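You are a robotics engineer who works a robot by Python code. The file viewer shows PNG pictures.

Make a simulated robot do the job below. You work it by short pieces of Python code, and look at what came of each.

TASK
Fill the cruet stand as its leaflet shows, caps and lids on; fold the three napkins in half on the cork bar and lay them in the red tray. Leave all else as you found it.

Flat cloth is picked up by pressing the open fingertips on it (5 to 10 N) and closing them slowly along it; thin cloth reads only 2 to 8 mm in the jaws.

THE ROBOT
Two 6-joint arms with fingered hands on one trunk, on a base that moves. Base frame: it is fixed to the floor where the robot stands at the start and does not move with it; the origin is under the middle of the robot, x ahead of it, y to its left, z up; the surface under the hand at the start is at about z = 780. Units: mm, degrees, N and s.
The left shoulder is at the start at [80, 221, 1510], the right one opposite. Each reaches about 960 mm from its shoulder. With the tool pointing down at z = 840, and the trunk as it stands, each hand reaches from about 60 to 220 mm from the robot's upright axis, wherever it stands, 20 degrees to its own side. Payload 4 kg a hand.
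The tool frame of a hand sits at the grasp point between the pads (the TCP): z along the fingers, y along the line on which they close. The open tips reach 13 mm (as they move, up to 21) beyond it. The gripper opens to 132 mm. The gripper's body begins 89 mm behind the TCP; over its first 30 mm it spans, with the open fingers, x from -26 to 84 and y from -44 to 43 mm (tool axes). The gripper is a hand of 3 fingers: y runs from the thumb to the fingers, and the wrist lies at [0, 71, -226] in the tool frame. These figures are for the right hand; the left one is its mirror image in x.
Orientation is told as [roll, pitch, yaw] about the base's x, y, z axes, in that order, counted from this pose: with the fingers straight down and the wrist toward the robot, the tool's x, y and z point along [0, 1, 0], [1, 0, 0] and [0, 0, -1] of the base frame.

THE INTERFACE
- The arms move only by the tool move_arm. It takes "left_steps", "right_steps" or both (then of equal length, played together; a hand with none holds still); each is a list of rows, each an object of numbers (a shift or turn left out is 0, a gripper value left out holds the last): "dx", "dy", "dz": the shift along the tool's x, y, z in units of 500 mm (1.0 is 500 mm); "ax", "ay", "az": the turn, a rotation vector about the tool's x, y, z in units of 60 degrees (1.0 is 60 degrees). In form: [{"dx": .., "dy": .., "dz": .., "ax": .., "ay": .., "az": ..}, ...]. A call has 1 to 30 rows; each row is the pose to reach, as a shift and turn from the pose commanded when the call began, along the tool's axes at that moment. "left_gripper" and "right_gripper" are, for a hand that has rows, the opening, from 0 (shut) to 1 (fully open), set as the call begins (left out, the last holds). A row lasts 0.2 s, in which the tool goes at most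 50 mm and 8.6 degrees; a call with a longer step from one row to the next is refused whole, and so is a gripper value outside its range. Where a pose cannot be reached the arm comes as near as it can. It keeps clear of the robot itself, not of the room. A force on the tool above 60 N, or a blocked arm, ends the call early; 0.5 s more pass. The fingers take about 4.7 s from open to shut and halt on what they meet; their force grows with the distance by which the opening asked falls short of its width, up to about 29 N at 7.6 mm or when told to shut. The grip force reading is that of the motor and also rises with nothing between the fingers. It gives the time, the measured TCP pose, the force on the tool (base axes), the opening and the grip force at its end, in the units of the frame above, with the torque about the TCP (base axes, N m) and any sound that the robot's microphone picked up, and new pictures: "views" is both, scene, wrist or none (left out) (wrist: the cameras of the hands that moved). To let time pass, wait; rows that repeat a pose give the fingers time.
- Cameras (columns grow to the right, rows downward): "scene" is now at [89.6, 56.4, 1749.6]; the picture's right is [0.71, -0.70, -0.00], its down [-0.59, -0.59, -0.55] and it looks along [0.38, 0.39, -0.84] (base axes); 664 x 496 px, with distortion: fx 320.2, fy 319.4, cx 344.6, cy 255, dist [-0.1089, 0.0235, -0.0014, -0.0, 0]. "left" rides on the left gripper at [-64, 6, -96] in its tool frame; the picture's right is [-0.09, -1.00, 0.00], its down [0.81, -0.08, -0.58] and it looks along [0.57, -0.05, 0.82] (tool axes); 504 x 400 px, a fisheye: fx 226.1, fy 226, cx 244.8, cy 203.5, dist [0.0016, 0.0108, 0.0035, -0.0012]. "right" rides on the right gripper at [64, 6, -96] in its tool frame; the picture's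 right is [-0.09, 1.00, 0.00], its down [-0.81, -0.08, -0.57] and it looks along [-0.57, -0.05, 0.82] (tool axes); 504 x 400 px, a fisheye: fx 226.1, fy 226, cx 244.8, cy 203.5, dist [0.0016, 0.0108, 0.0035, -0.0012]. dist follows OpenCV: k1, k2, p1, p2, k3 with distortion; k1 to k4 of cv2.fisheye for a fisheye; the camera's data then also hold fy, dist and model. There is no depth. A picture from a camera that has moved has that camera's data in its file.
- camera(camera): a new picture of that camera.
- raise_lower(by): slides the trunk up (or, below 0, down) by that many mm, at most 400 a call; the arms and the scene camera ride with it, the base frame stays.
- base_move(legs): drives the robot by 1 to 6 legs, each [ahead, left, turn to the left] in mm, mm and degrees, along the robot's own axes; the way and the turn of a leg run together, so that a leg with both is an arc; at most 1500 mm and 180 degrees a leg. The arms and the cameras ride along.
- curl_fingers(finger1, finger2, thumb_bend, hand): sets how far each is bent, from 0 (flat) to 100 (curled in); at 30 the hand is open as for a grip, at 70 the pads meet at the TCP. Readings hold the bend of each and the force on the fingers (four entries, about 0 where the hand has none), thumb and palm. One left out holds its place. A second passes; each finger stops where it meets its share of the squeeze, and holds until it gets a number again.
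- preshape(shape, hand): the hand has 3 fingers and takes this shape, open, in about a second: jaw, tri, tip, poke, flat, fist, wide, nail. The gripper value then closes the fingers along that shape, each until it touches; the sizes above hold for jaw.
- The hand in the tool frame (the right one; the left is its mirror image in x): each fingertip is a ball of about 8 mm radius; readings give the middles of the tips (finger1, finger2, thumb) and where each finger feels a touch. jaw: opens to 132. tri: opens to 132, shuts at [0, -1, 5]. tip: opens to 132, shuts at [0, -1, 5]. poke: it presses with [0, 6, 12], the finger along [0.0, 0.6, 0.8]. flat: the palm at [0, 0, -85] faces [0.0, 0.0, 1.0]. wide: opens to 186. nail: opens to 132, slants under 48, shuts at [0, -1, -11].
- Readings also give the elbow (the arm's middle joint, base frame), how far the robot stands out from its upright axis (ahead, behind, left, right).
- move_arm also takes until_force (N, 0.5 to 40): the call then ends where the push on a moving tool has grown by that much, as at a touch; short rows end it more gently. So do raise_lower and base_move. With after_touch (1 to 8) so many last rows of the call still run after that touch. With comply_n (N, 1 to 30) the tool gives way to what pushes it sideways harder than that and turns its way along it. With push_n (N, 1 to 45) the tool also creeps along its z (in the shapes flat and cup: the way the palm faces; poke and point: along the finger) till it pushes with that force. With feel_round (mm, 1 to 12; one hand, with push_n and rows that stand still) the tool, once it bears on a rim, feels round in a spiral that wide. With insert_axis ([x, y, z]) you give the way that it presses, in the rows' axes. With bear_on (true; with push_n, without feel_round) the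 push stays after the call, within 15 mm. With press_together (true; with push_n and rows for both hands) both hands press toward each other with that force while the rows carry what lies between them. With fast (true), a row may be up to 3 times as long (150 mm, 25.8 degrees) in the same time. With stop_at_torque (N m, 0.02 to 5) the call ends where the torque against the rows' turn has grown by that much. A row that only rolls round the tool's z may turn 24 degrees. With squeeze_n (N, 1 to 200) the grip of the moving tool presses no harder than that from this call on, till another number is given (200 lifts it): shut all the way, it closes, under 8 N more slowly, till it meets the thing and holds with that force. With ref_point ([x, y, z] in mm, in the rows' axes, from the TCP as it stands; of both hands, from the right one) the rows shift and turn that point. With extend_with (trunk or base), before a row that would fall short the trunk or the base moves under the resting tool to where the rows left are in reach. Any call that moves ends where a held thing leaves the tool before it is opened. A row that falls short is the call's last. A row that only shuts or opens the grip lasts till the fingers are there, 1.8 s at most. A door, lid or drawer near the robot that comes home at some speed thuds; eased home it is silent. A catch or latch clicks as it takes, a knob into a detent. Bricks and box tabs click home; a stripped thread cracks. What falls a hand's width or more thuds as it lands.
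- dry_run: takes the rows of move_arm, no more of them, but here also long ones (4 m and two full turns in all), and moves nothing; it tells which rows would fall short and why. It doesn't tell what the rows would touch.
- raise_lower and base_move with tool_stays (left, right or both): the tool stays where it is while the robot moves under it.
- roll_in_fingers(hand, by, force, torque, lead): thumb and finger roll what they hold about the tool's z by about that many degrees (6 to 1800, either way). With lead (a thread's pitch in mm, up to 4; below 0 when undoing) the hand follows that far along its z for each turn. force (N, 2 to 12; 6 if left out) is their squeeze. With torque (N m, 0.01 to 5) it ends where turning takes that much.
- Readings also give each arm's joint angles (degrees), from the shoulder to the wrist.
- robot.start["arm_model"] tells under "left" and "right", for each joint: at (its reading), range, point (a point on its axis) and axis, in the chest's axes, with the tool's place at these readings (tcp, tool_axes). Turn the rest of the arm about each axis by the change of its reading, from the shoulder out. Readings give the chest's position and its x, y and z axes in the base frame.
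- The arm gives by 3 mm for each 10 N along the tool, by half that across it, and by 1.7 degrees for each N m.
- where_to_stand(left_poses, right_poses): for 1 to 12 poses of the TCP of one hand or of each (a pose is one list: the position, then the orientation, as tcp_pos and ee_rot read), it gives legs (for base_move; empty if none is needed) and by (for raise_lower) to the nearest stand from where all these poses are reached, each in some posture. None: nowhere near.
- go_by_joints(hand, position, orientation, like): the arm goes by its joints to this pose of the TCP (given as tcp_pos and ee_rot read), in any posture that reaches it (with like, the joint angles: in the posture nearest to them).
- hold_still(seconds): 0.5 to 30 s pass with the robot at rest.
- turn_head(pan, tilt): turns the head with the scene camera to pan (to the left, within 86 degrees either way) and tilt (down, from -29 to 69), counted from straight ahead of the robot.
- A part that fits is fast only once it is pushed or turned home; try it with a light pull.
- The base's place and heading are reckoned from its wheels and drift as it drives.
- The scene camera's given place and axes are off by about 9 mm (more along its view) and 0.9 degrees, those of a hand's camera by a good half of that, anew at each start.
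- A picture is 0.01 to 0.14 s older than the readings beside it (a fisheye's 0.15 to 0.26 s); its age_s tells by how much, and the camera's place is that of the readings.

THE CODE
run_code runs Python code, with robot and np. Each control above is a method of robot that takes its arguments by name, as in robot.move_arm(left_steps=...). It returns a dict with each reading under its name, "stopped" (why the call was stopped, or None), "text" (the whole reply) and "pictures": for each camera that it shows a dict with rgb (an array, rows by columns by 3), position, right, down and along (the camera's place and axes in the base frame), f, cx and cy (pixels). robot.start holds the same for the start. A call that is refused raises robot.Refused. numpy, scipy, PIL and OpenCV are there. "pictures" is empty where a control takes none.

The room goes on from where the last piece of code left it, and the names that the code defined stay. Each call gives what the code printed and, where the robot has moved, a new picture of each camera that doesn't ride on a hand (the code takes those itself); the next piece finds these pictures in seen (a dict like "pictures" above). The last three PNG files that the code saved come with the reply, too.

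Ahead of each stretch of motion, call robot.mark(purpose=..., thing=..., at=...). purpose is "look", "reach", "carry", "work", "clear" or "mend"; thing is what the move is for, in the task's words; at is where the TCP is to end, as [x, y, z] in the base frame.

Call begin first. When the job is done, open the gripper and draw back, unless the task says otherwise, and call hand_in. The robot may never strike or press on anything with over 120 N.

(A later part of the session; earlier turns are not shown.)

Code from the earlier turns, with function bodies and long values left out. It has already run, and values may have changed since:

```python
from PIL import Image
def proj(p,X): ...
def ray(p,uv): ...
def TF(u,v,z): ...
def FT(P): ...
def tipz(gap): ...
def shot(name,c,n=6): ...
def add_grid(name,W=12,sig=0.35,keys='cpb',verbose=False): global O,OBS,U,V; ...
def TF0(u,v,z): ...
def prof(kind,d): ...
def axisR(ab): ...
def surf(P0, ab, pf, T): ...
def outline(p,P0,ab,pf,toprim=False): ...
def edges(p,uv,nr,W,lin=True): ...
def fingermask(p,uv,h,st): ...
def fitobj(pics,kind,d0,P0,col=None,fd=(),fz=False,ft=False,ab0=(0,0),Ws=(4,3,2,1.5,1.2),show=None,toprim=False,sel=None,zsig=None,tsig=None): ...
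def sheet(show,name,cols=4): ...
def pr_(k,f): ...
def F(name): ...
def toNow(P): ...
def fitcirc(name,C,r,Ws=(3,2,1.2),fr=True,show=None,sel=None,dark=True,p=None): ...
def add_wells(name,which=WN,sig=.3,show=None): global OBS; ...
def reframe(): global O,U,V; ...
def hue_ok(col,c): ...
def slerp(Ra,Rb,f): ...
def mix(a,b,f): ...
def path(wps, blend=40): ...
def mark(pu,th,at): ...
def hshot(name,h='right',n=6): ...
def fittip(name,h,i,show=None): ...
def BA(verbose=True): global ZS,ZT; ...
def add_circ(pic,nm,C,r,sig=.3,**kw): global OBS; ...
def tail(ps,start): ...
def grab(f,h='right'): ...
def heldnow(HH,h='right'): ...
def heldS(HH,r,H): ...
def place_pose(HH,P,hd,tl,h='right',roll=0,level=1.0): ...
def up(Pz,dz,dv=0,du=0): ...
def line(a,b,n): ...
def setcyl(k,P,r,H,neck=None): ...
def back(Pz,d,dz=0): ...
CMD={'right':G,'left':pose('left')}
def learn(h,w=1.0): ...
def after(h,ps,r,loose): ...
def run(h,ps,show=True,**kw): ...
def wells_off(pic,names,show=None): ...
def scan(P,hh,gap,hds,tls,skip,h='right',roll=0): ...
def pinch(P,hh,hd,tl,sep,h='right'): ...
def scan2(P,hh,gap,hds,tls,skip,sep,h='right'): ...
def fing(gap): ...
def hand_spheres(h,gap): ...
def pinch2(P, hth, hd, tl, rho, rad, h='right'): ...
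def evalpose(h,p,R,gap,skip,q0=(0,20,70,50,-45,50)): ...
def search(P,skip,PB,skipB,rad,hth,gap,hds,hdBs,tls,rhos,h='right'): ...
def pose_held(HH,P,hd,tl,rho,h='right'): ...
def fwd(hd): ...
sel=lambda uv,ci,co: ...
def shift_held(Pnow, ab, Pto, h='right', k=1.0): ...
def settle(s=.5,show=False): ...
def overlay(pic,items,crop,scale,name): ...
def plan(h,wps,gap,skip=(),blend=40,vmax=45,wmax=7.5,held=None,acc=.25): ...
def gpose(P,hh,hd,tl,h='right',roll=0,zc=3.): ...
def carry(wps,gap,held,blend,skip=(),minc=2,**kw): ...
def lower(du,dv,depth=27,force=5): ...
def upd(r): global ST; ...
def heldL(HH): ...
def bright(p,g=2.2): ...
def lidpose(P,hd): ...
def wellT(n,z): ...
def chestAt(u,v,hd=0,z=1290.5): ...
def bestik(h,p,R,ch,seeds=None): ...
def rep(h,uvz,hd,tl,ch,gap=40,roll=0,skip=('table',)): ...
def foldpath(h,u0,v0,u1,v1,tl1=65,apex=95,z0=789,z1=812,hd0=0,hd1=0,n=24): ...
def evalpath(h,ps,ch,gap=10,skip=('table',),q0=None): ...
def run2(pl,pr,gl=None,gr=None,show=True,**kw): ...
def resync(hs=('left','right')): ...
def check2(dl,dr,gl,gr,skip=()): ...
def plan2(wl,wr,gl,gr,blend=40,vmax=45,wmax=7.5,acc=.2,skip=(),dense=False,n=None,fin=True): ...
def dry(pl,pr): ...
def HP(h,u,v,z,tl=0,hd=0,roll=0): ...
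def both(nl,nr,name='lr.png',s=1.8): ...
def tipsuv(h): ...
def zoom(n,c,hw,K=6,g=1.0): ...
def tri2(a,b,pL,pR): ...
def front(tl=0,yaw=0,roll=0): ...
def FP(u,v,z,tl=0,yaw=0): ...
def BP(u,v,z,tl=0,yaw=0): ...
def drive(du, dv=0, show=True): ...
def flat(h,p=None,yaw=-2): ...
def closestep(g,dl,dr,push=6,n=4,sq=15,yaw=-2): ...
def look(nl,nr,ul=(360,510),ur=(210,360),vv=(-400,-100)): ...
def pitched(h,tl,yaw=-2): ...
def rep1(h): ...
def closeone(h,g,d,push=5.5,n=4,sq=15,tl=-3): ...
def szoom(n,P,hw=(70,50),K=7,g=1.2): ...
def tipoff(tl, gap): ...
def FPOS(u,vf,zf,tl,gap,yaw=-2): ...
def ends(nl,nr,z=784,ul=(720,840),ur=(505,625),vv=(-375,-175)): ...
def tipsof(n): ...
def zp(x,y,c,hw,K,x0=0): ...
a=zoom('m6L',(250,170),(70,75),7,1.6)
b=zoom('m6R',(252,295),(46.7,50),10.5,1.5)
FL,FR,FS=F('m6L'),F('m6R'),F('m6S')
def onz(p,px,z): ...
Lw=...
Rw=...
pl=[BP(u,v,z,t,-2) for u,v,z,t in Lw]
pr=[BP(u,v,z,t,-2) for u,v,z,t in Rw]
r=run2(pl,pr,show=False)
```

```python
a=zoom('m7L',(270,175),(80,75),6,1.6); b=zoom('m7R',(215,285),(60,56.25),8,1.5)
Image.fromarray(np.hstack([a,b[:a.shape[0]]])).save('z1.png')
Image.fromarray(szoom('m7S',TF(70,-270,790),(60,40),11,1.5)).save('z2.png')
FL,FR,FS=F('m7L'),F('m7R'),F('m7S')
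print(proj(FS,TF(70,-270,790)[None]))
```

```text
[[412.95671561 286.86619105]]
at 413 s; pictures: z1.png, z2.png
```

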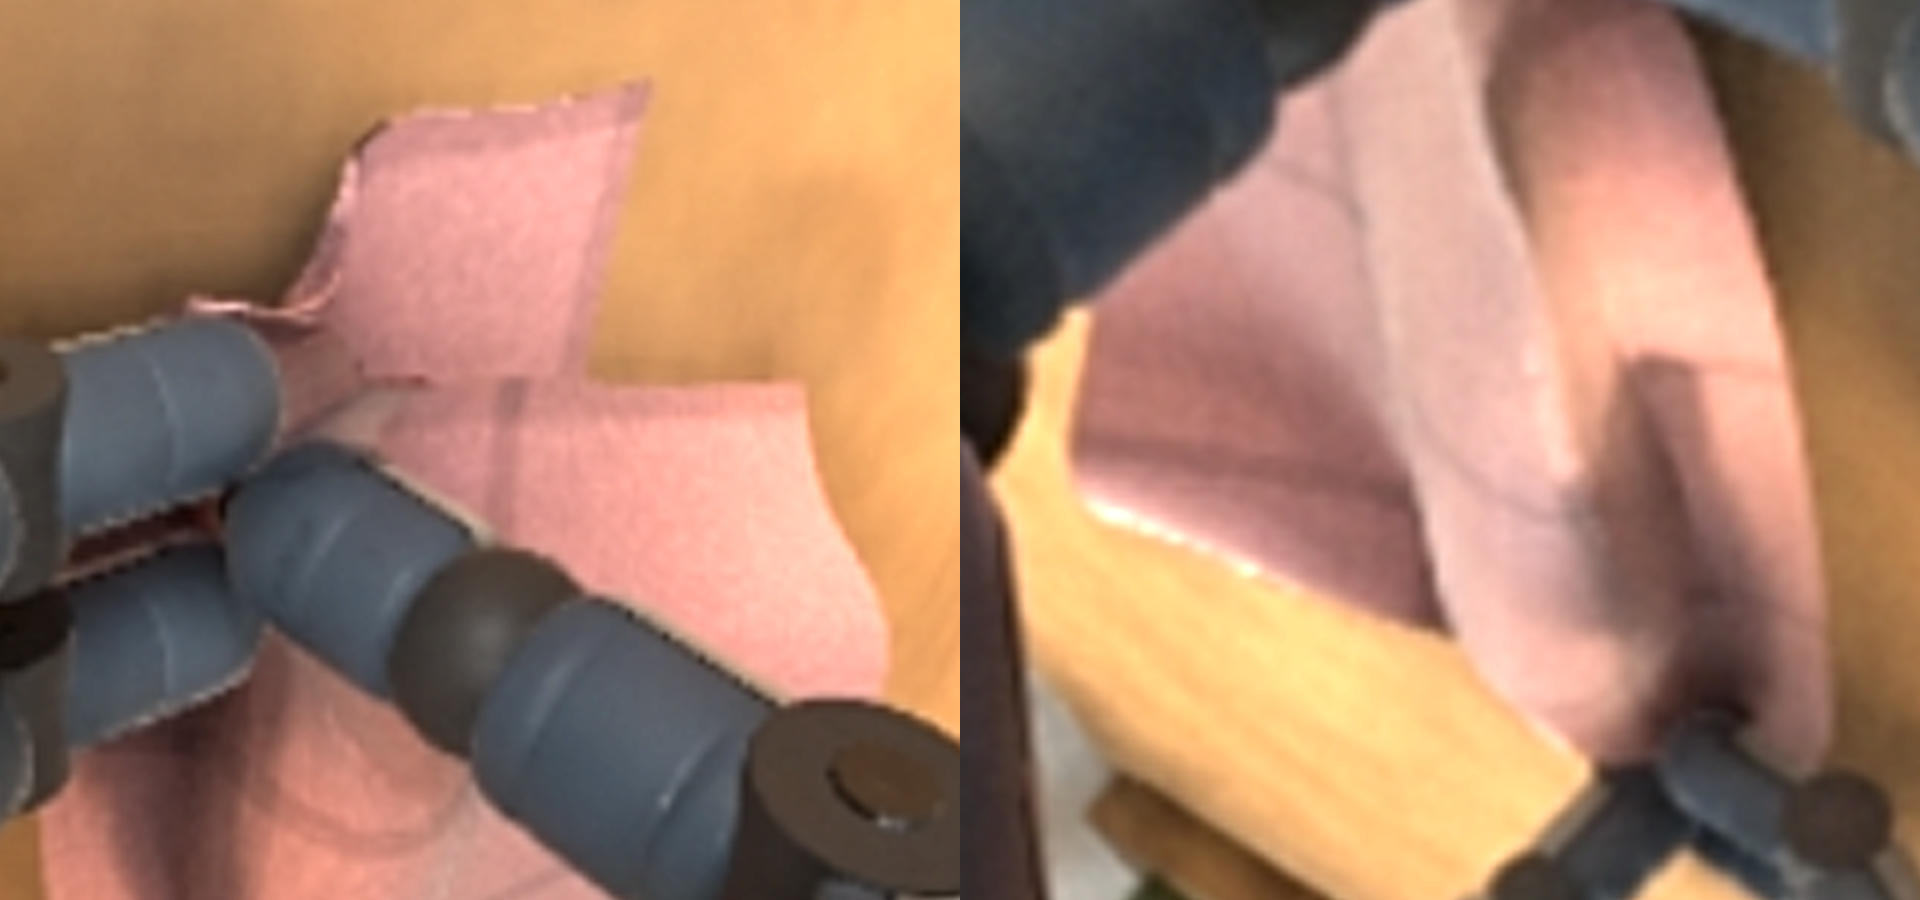

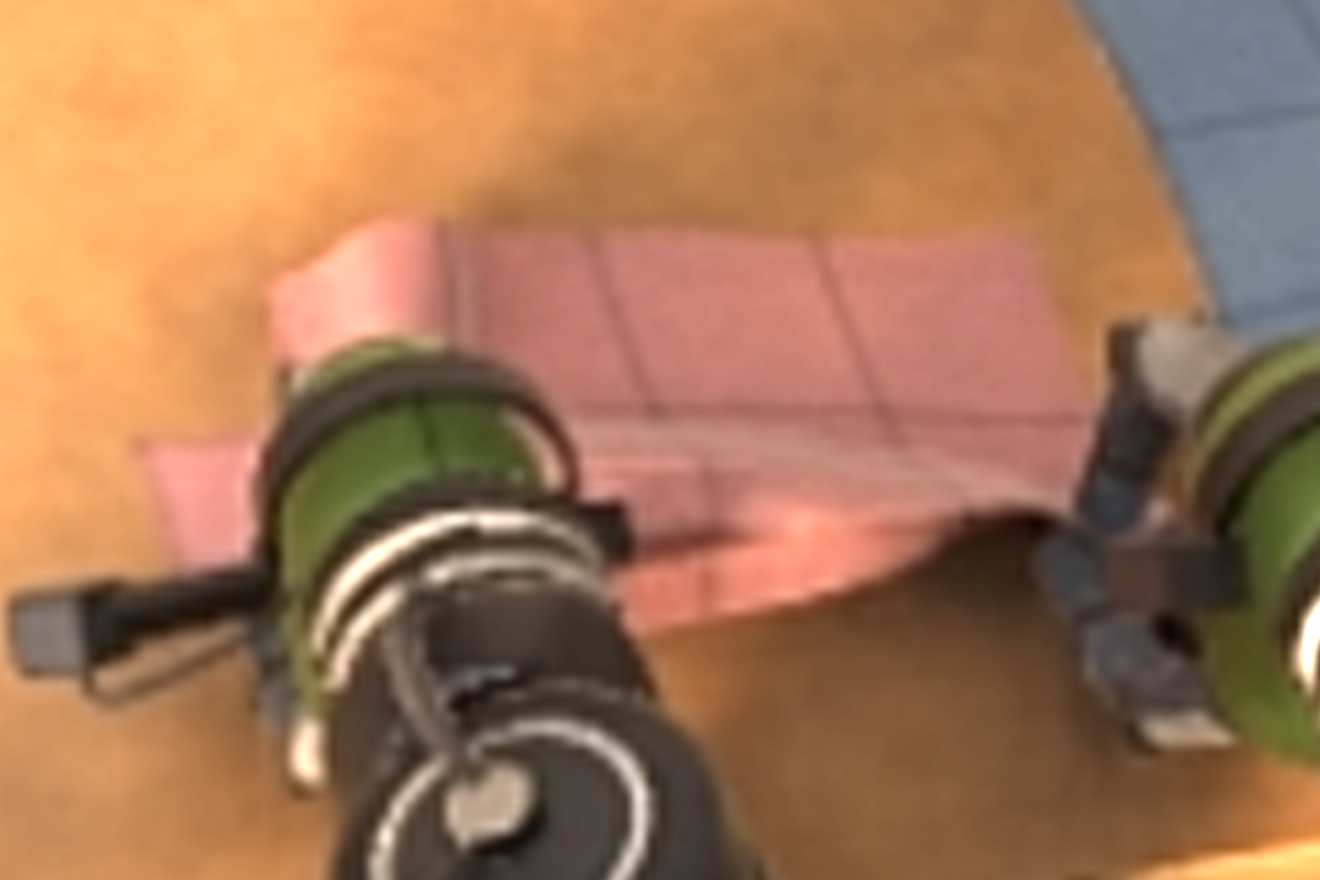

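```python
mark('work','pink napkin',TF(169,-322,809))
pl=[BP(u,v,z,30,-2) for u,v,z in((167,-303,808),(168,-313,808),(169,-320,809),(169,-322,809))]; pr=[BP(-26,-328,807,30,-2)]*4
r=run2(pl,pr,show=False); print(r['stopped']); rep1('left');rep1('right')
hshot('m8L','left');hshot('m8R','right')
mark('clear','pink napkin',TF(169,-340,832))
L0,R0=CMD['left'],CMD['right']
ds=[0,0,0,2,8,16,24,28]
r=run2([back(L0,d,1 if d==0 else 2) for d in ds],[back(R0,d,1 if d==0 else 2) for d in ds],gl=26,gr=26,show=False); print(r['stopped']); rep1('left');rep1('right')
hshot('m9L','left');hshot('m9R','right'); both('m9L','m9R'); shot('m9S','scene',4); look('m9L','m9R',(70,220),(-80,70))
Image.fromarray(szoom('m9S',TF(70,-270,790),(60,40),11,1.5)).save('z2.png')
```

```text
None
   left [ 169.9 -322.   808.1] [1.000e-01 3.000e+01 1.684e+02] F [1.1, -4.0, -0.9] M [0.31, -0.02, 0.26] gap 3.8 grip 10.8 [[-332.0, 798.0], [-333.0, 796.0], [-323.0, 807.0]]
   right [ -26.1 -327.2  806.1] [  0.2  30.1 168.3] F [-0.4, 0.3, 0.1] M [0.09, -0.06, 0.1] gap 3.8 grip 11.0 [[-328.0, 801.0], [-326.0, 801.0], [-316.0, 810.0]]
None
   left [ 170.5 -336.   834.3] [  0.   29.9 168.3] F [1.6, -2.6, -1.6] M [0.31, -0.05, 0.24] gap 26.7 grip 0.0 [[-352.0, 820.0], [-352.0, 819.0], [-315.0, 841.0]]
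   right [ -26.  -341.4  832.6] [  0.2  30.1 168.2] F [-0.2, -0.7, -0.9] M [0.08, -0.14, 0.02] gap 26.0 grip 0.1 [[-357.0, 818.0], [-356.0, 817.0], [-321.0, 840.0]]
at 417 s; pictures: scene, lr.png, o1.png, z2.png
```

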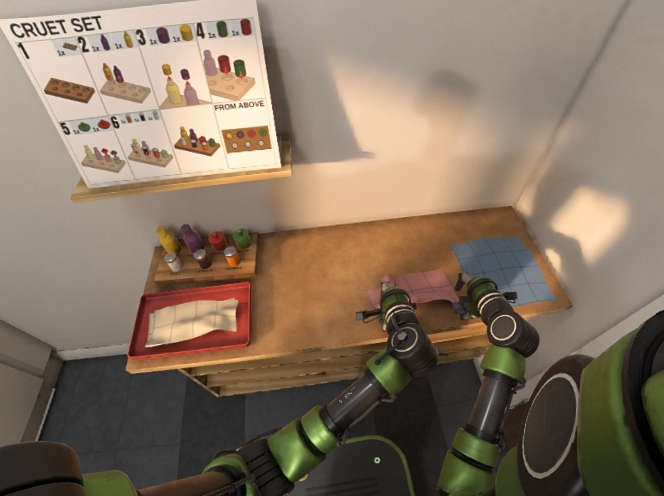

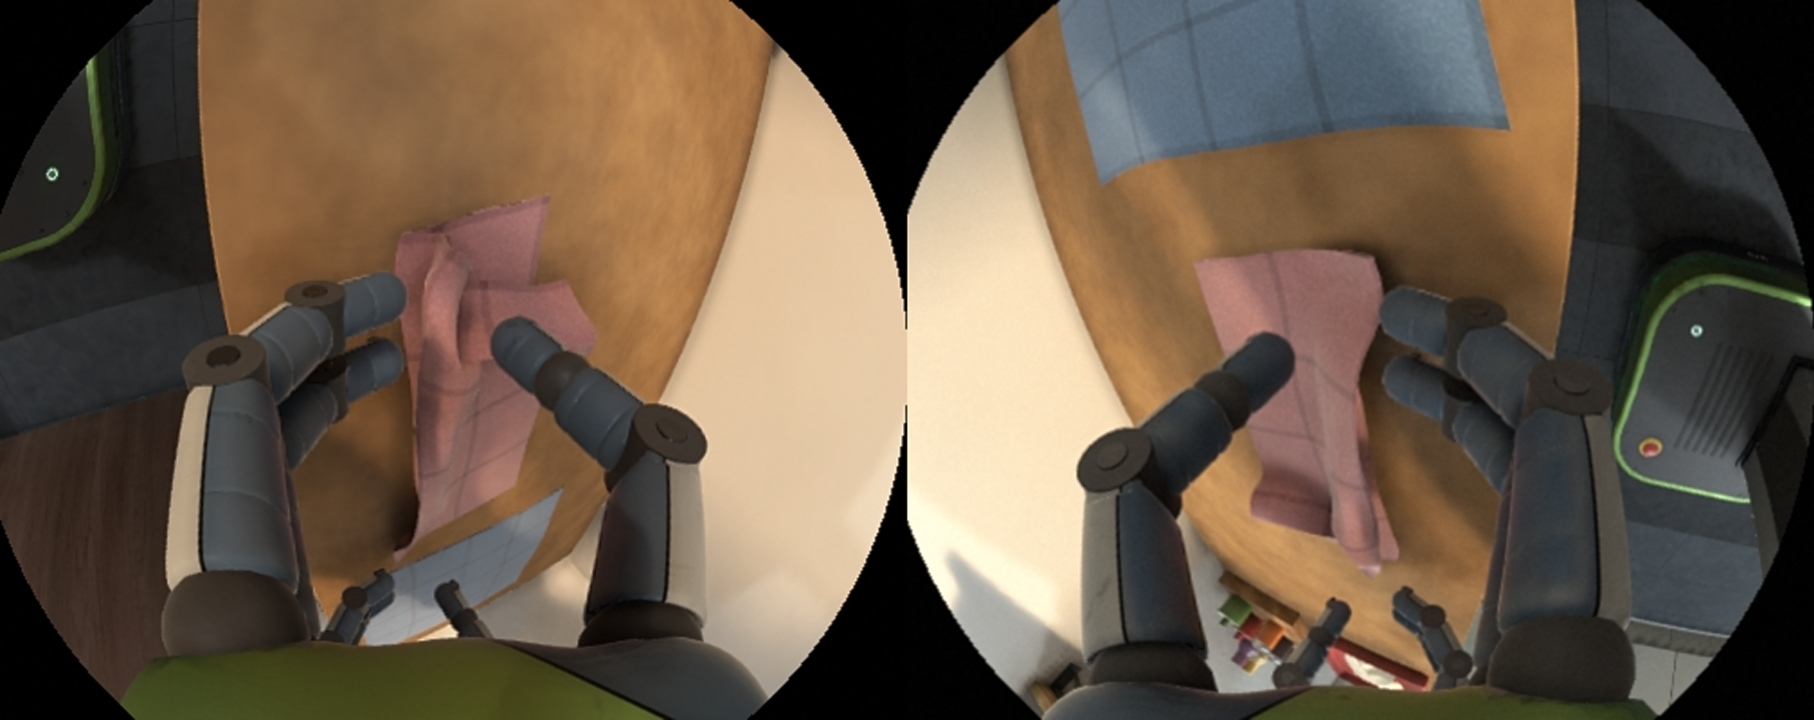

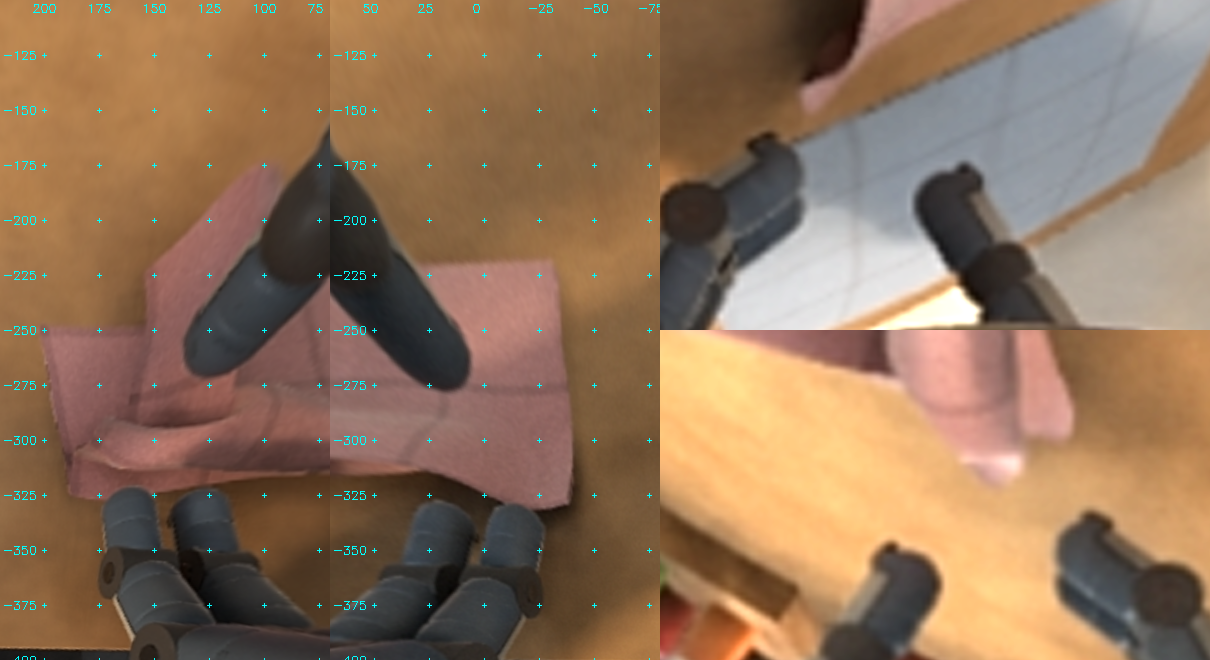

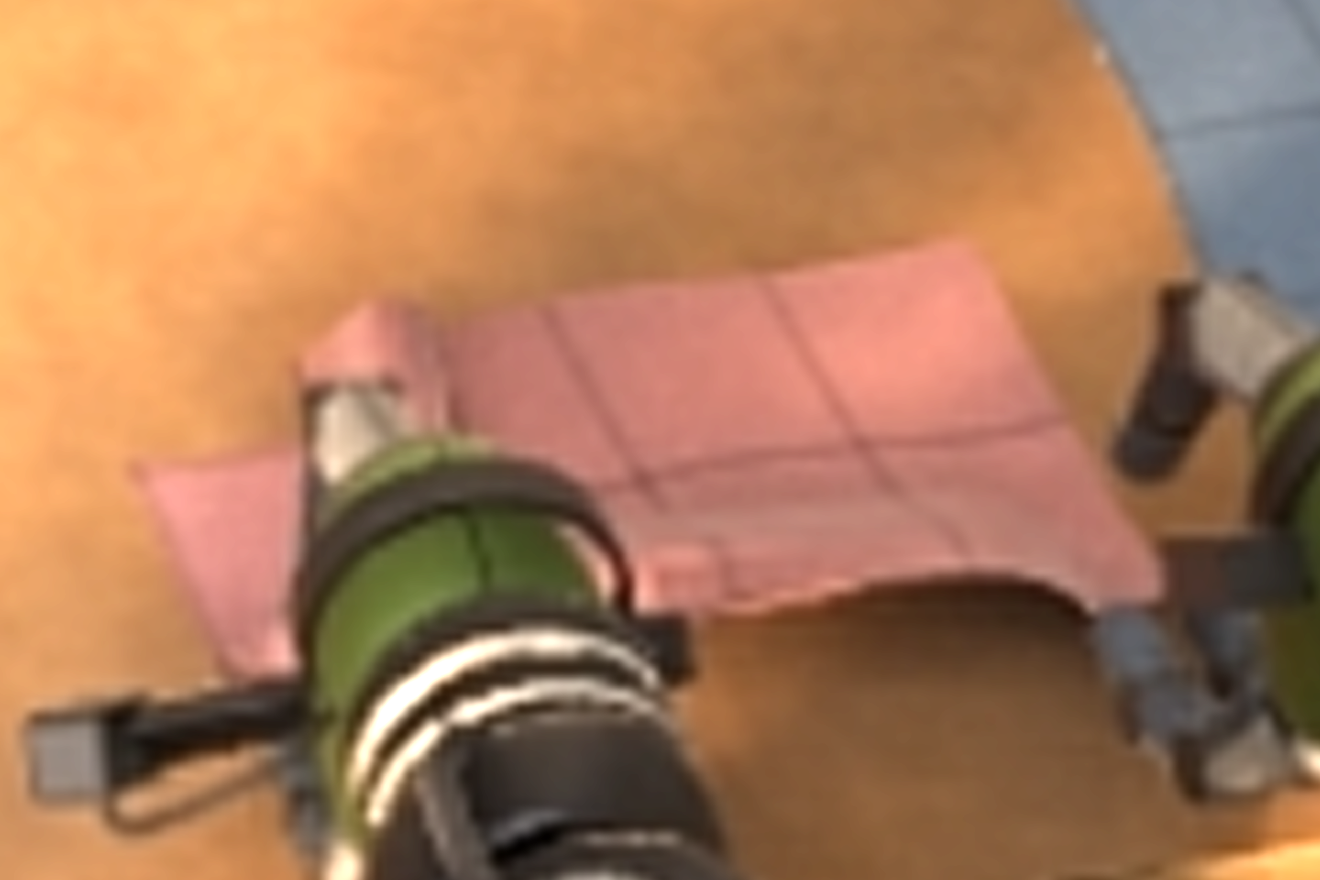

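```python
a=zoom('m9L',(265,170),(65,70),7.5,1.7); b=zoom('m9R',(232,285),(52.5,52.5),10,1.5)
Image.fromarray(np.hstack([a,b[:a.shape[0]]])).save('z1.png')
a=zoom('m8L',(265,170),(65,70),7.5,1.7); b=zoom('m9L',(255,255),(52.5,52.5),10,1.6)
Image.fromarray(np.hstack([a,b[:a.shape[0]]])).save('z2.png')
```

```text
at 417 s; pictures: none, as the robot has not moved
```

View z1.png

```text
The path z1.png is not an absolute path, it should start with `/`. Maybe you meant /z1.png?
```

```python
a=zoom('m9L',(265,170),(65,70),7,1.7); b=zoom('m9R',(232,285),(49,49),10,1.5)
print(a.shape,b.shape)
Image.fromarray(np.hstack([a,b[:a.shape[0]]])).save('y1.png')
a=zoom('m8L',(265,170),(65,70),7,1.7); b=zoom('m9L',(255,255),(49,49),10,1.6)
Image.fromarray(np.hstack([a,b[:a.shape[0]]])).save('y2.png')
import os; print(os.getcwd(), os.path.getsize('z1.png'),os.path.getsize('y1.png'))
```

```text
(980, 910, 3) (980, 980, 3)
/workdir/runs/start0 1113381 985575
at 417 s; pictures: y1.png, y2.png
```

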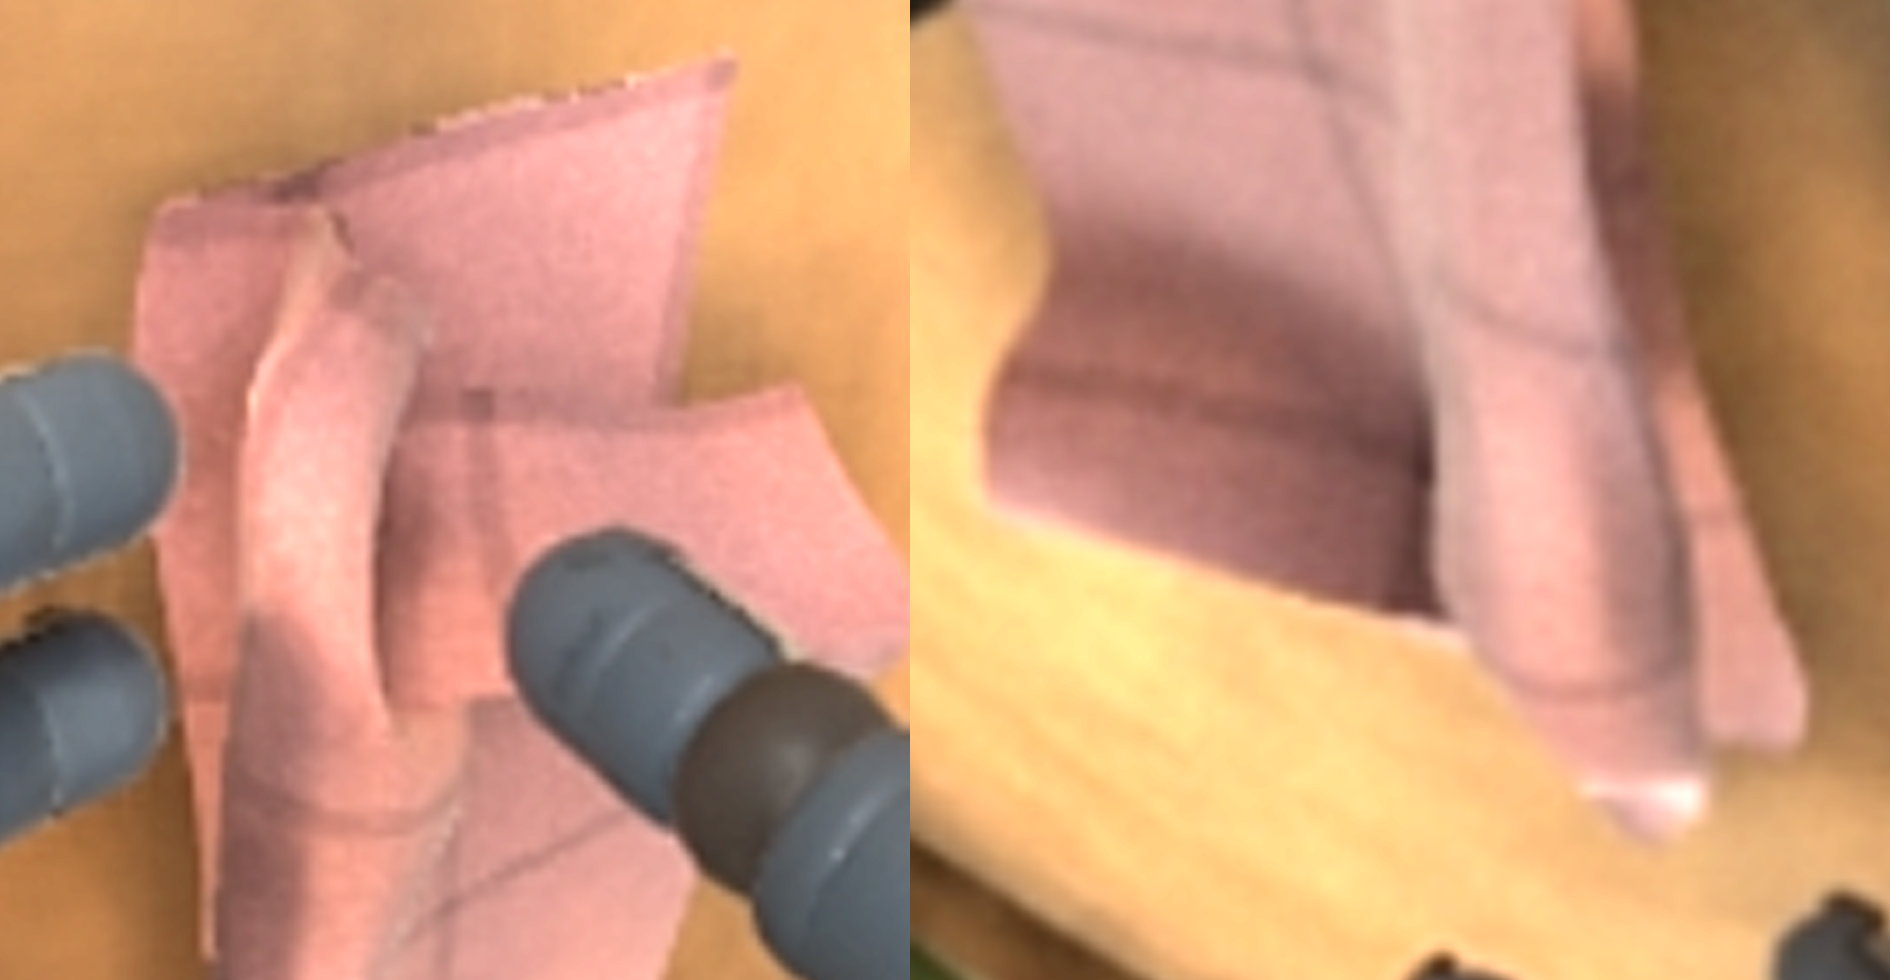

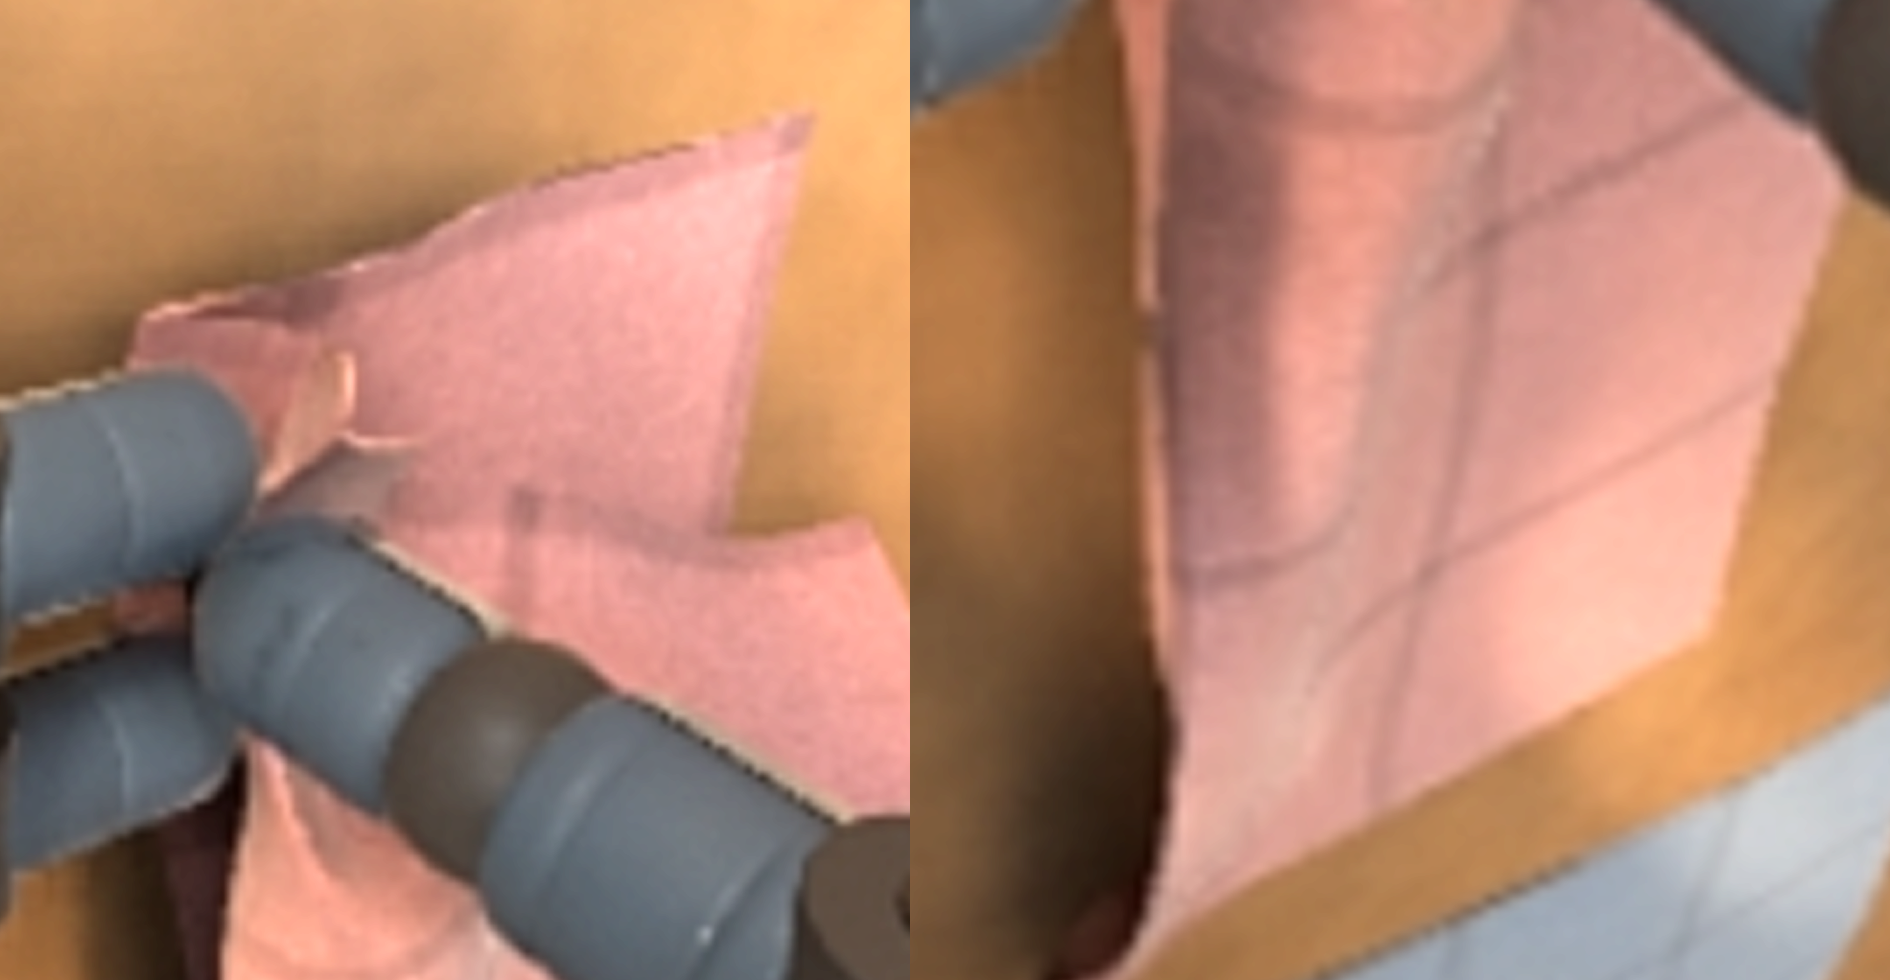

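```python
FL,FR,FS=F('m9L'),F('m9R'),F('m9S')
zl=lambda x,y: zp(x,y,(265,170),(65,70),7); zr=lambda x,y: zp(x,y,(232,285),(49,49),10,910)
for nm,a,b in(('col60 near',(235,790),(1680,660)),('col60 top',(330,825),(1600,695)),('col60 far',(455,795),(1490,665)),('col20 crease',(250,420),(1700,790)),('col20 far',(385,470),(1580,785)),('edge120',(350,255),(1665,835)),('edge100',(425,330),(1600,805)),('lip160',(160,205),(1800,745))):
    print(nm,tri2(zl(*a),zr(*b),FL,FR))
print('bottom corner',onz(FL,zl(740,58),782))
for z in(785,795,805): print('top corner',z,onz(FL,zl(795,385),z))
a=zoom('m9R',(230,190),(75,70),7,1.7); b=zoom('m9L',(240,290),(35,35),14,1.6)
Image.fromarray(np.hstack([a,b[:a.shape[0]]])).save('y3.png')
```

```text
col60 near (array([ 131.4, -325.5,  803.3]), 0.5)
col60 top (array([ 130.8, -319.3,  811.7]), 1.2)
col60 far (array([ 131.7, -305.5,  813.6]), 1.9)
col20 crease (array([ 172.6, -323.3,  799.2]), 0.2)
col20 far (array([ 168.2, -311.3,  806.3]), 0.5)
edge120 (array([ 189.3, -316.3,  800.8]), 1.5)
edge100 (array([ 181.8, -308.8,  803.5]), 1.5)
lip160 (array([ 189.1, -326.4,  780.9]), 1.7)
bottom corner [ 202.5 -248.7  782. ]
top corner 785 [ 156.7 -229.3  785. ]
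top corner 795 [ 162.7 -241.4  795. ]
top corner 805 [ 168.8 -253.4  805. ]
at 417 s; pictures: none, as the robot has not moved
```

View /workdir/runs/start0/y3.png

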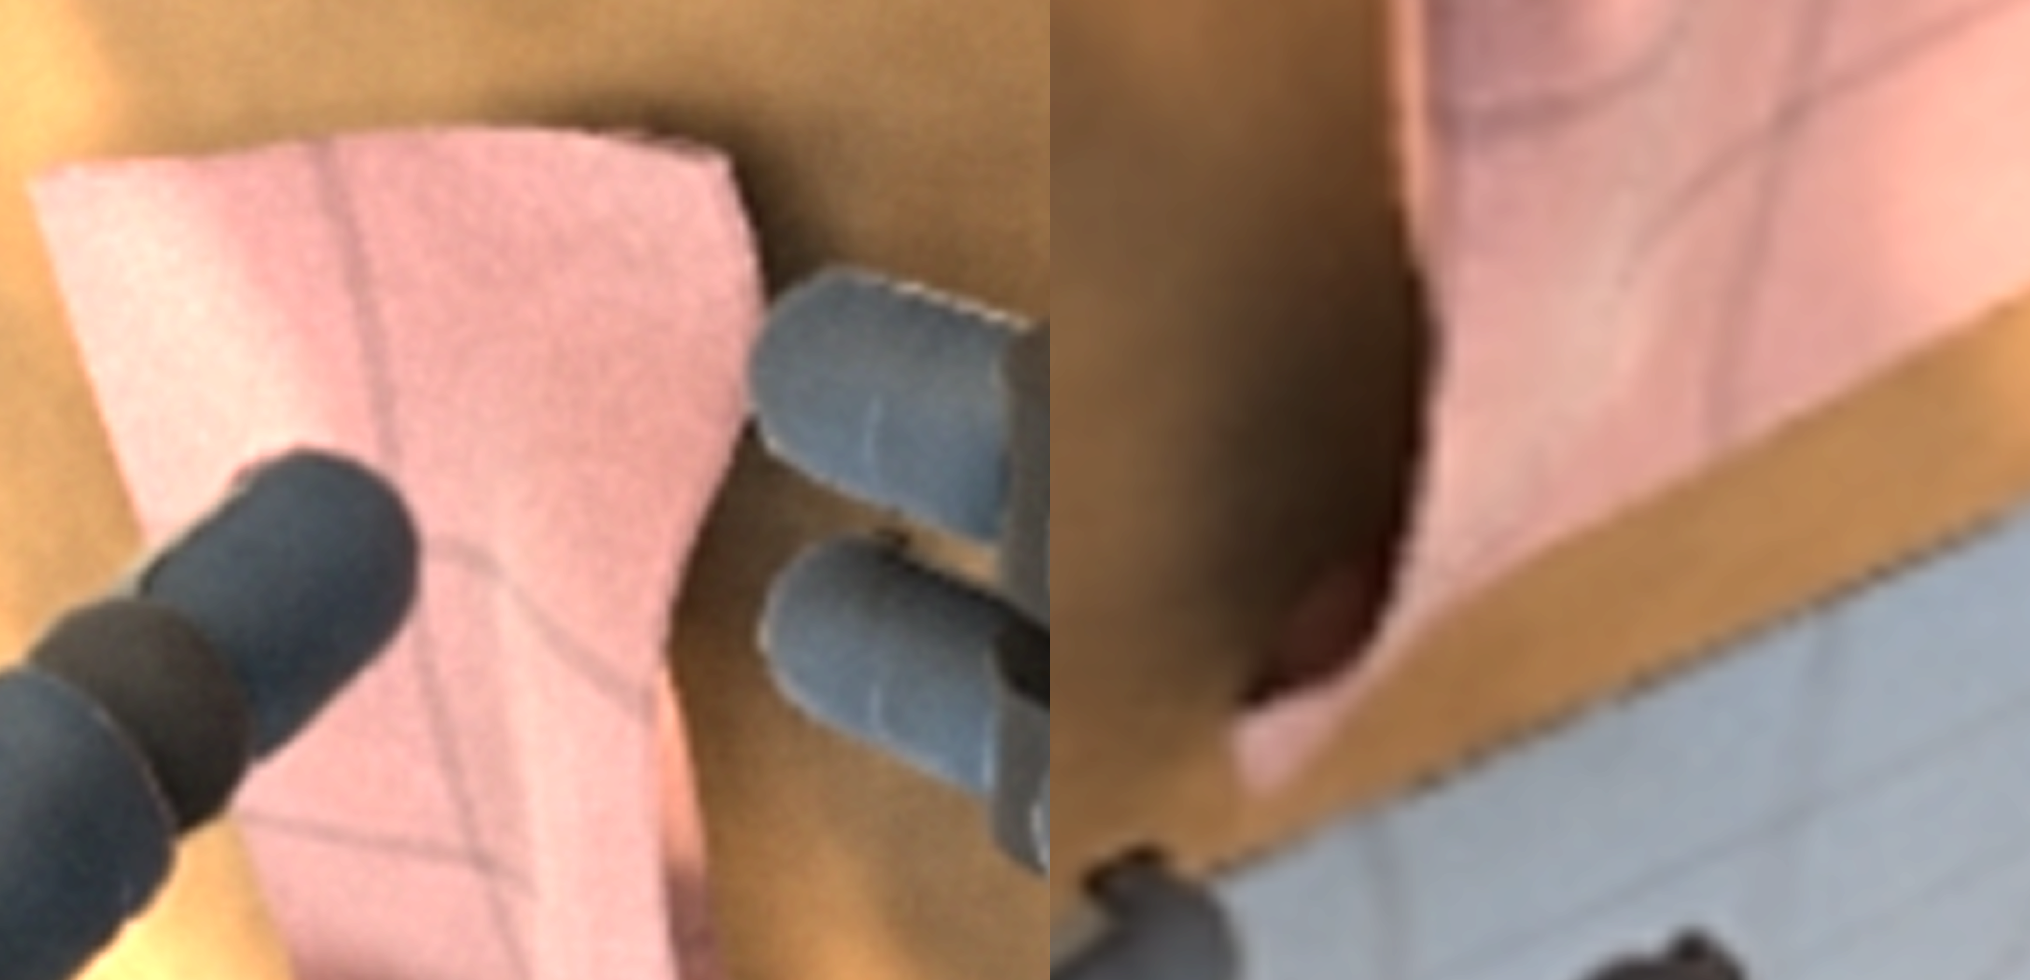

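```python
zr2=lambda x,y: zp(x,y,(230,190),(75,70),7); zl2=lambda x,y: zp(x,y,(240,290),(35,35),14,1050)
for nm,a,b in(('end',(1255,790),(725,155)),('c20',(1235,720),(765,320)),('c40',(1370,660),(720,480)),('c60',(1410,520),(655,700)),('row60 edge',(1715,445),(320,145))):
    print(nm,tri2(zl2(*a),zr2(*b),FL,FR))
print('corner',onz(FR,zr2(30,180),784))
for tl,g in((30,26),(20,22),(10,20),(10,4),(22,4)): print(tl,g,tipoff(tl,g))
print(tipsuv('left'),tipsuv('right'))
```

```text
end (array([ -42.8, -334. ,  792. ]), 0.8)
c20 (array([ -26.3, -336.1,  792. ]), 1.2)
c40 (array([ -10.2, -329.1,  797.8]), 4.3)
c60 (array([  15.7, -324.2,  801.7]), 1.0)
row60 edge (array([ -37.1, -275.7,  780.5]), 0.2)
corner [ -32.5 -223.9  784. ]
30 26 (array([-15.68653348, -14.83012702]), array([20.18653348,  7.03589838]))
20 22 (array([-16.14405908, -11.19684583]), array([19.22224037,  2.73961224]))
10 20 (array([-16.85829867,  -8.04970596]), array([18.42113226, -0.81356381]))
10 4 (array([-8.97983664, -6.66052054]), array([10.54267024, -2.20274924]))
22 4 (array([-7.39880558, -8.38198521]), array([10.77026492,  0.03733052]))
[[ 183.5 -351.7  819.7]
 [ 158.6 -351.5  819.3]
 [ 170.1 -314.8  841.4]] [[ -37.3 -357.4  817.9]
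 [ -13.5 -356.3  817.1]
 [ -26.6 -320.7  840.1]]
at 417 s; pictures: none, as the robot has not moved
```

```python
mark('reach','folded pink napkin',FPOS(168,-321,796,5,14)[0])
Lw=[(169,-348,814,32),(168,-344,806,34),(168,-339,799,35),(168,-333,796,33),(168,-326,796,27),(168,-322,796,19),(168,-321,796,11),(168,-321,796,5),(168,-321,796,5)]
Rw=[(-25,-356,812,30),(-25,-355,804,30),(-24,-353,797,29),(-24,-349,793,26),(-24,-344,792.5,21),(-24,-341,792.5,15),(-24,-340,792.2,9),(-24,-340,792,5),(-24,-340,792,5)]
pl=[FPOS(u,v,z,t,14) for u,v,z,t in Lw]; pr=[FPOS(u,v,z,t,14) for u,v,z,t in Rw]
check2(pl,pr,14,14,())
r=run2(pl,pr,gl=14,gr=14,squeeze_n=11,show=False); print(r['stopped']); rep1('left');rep1('right')
hshot('p0L','left');hshot('p0R','right'); both('p0L','p0R')
def four(k,name='y1.png'):
    t=np.hstack([zoom(k+'L',(245,180),(60,45),7,1.7),zoom(k+'R',(255,325),(30,22.5),14,1.5)])
    b=np.hstack([zoom(k+'R',(240,185),(60,45),7,1.7),zoom(k+'L',(225,325),(30,22.5),14,1.6)])
    Image.fromarray(np.vstack([t,b])).save(name)
four('p0')
```

```text
left 15 rows; ik err 0.0 clear [('table', 9), ('trN', 224), ('trR', 224), ('wall', 255)] q end [-51.0, 21.0, 87.0, -33.0, -77.0, -132.0] min|j6| 66.0 margin 38 max dq 3.3
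right 15 rows; ik err 0.0 clear [('table', 5), ('side', 261), ('wall', 274), ('shelf', 414)] q end [25.0, -5.0, 119.0, 17.0, -72.0, 157.0] min|j6| 48.0 margin 15 max dq 3.2
 arm gap 65.8
None
   left [ 168.7 -306.1  802.1] [1.000e-01 5.000e+00 1.685e+02] F [0.8, -0.8, -0.7] M [0.14, 0.05, 0.03] gap 14.6 grip 0.0 [[-320.0, 795.0], [-320.0, 796.0], [-290.0, 800.0]]
   right [ -23.9 -325.3  797.4] [  0.    5.1 168.4] F [0.3, -0.3, 0.3] M [0.02, 0.04, 0.0] gap 16.1 grip 0.0 [[-340.0, 791.0], [-339.0, 791.0], [-309.0, 795.0]]
at 419 s; pictures: scene, lr.png, y1.png
```

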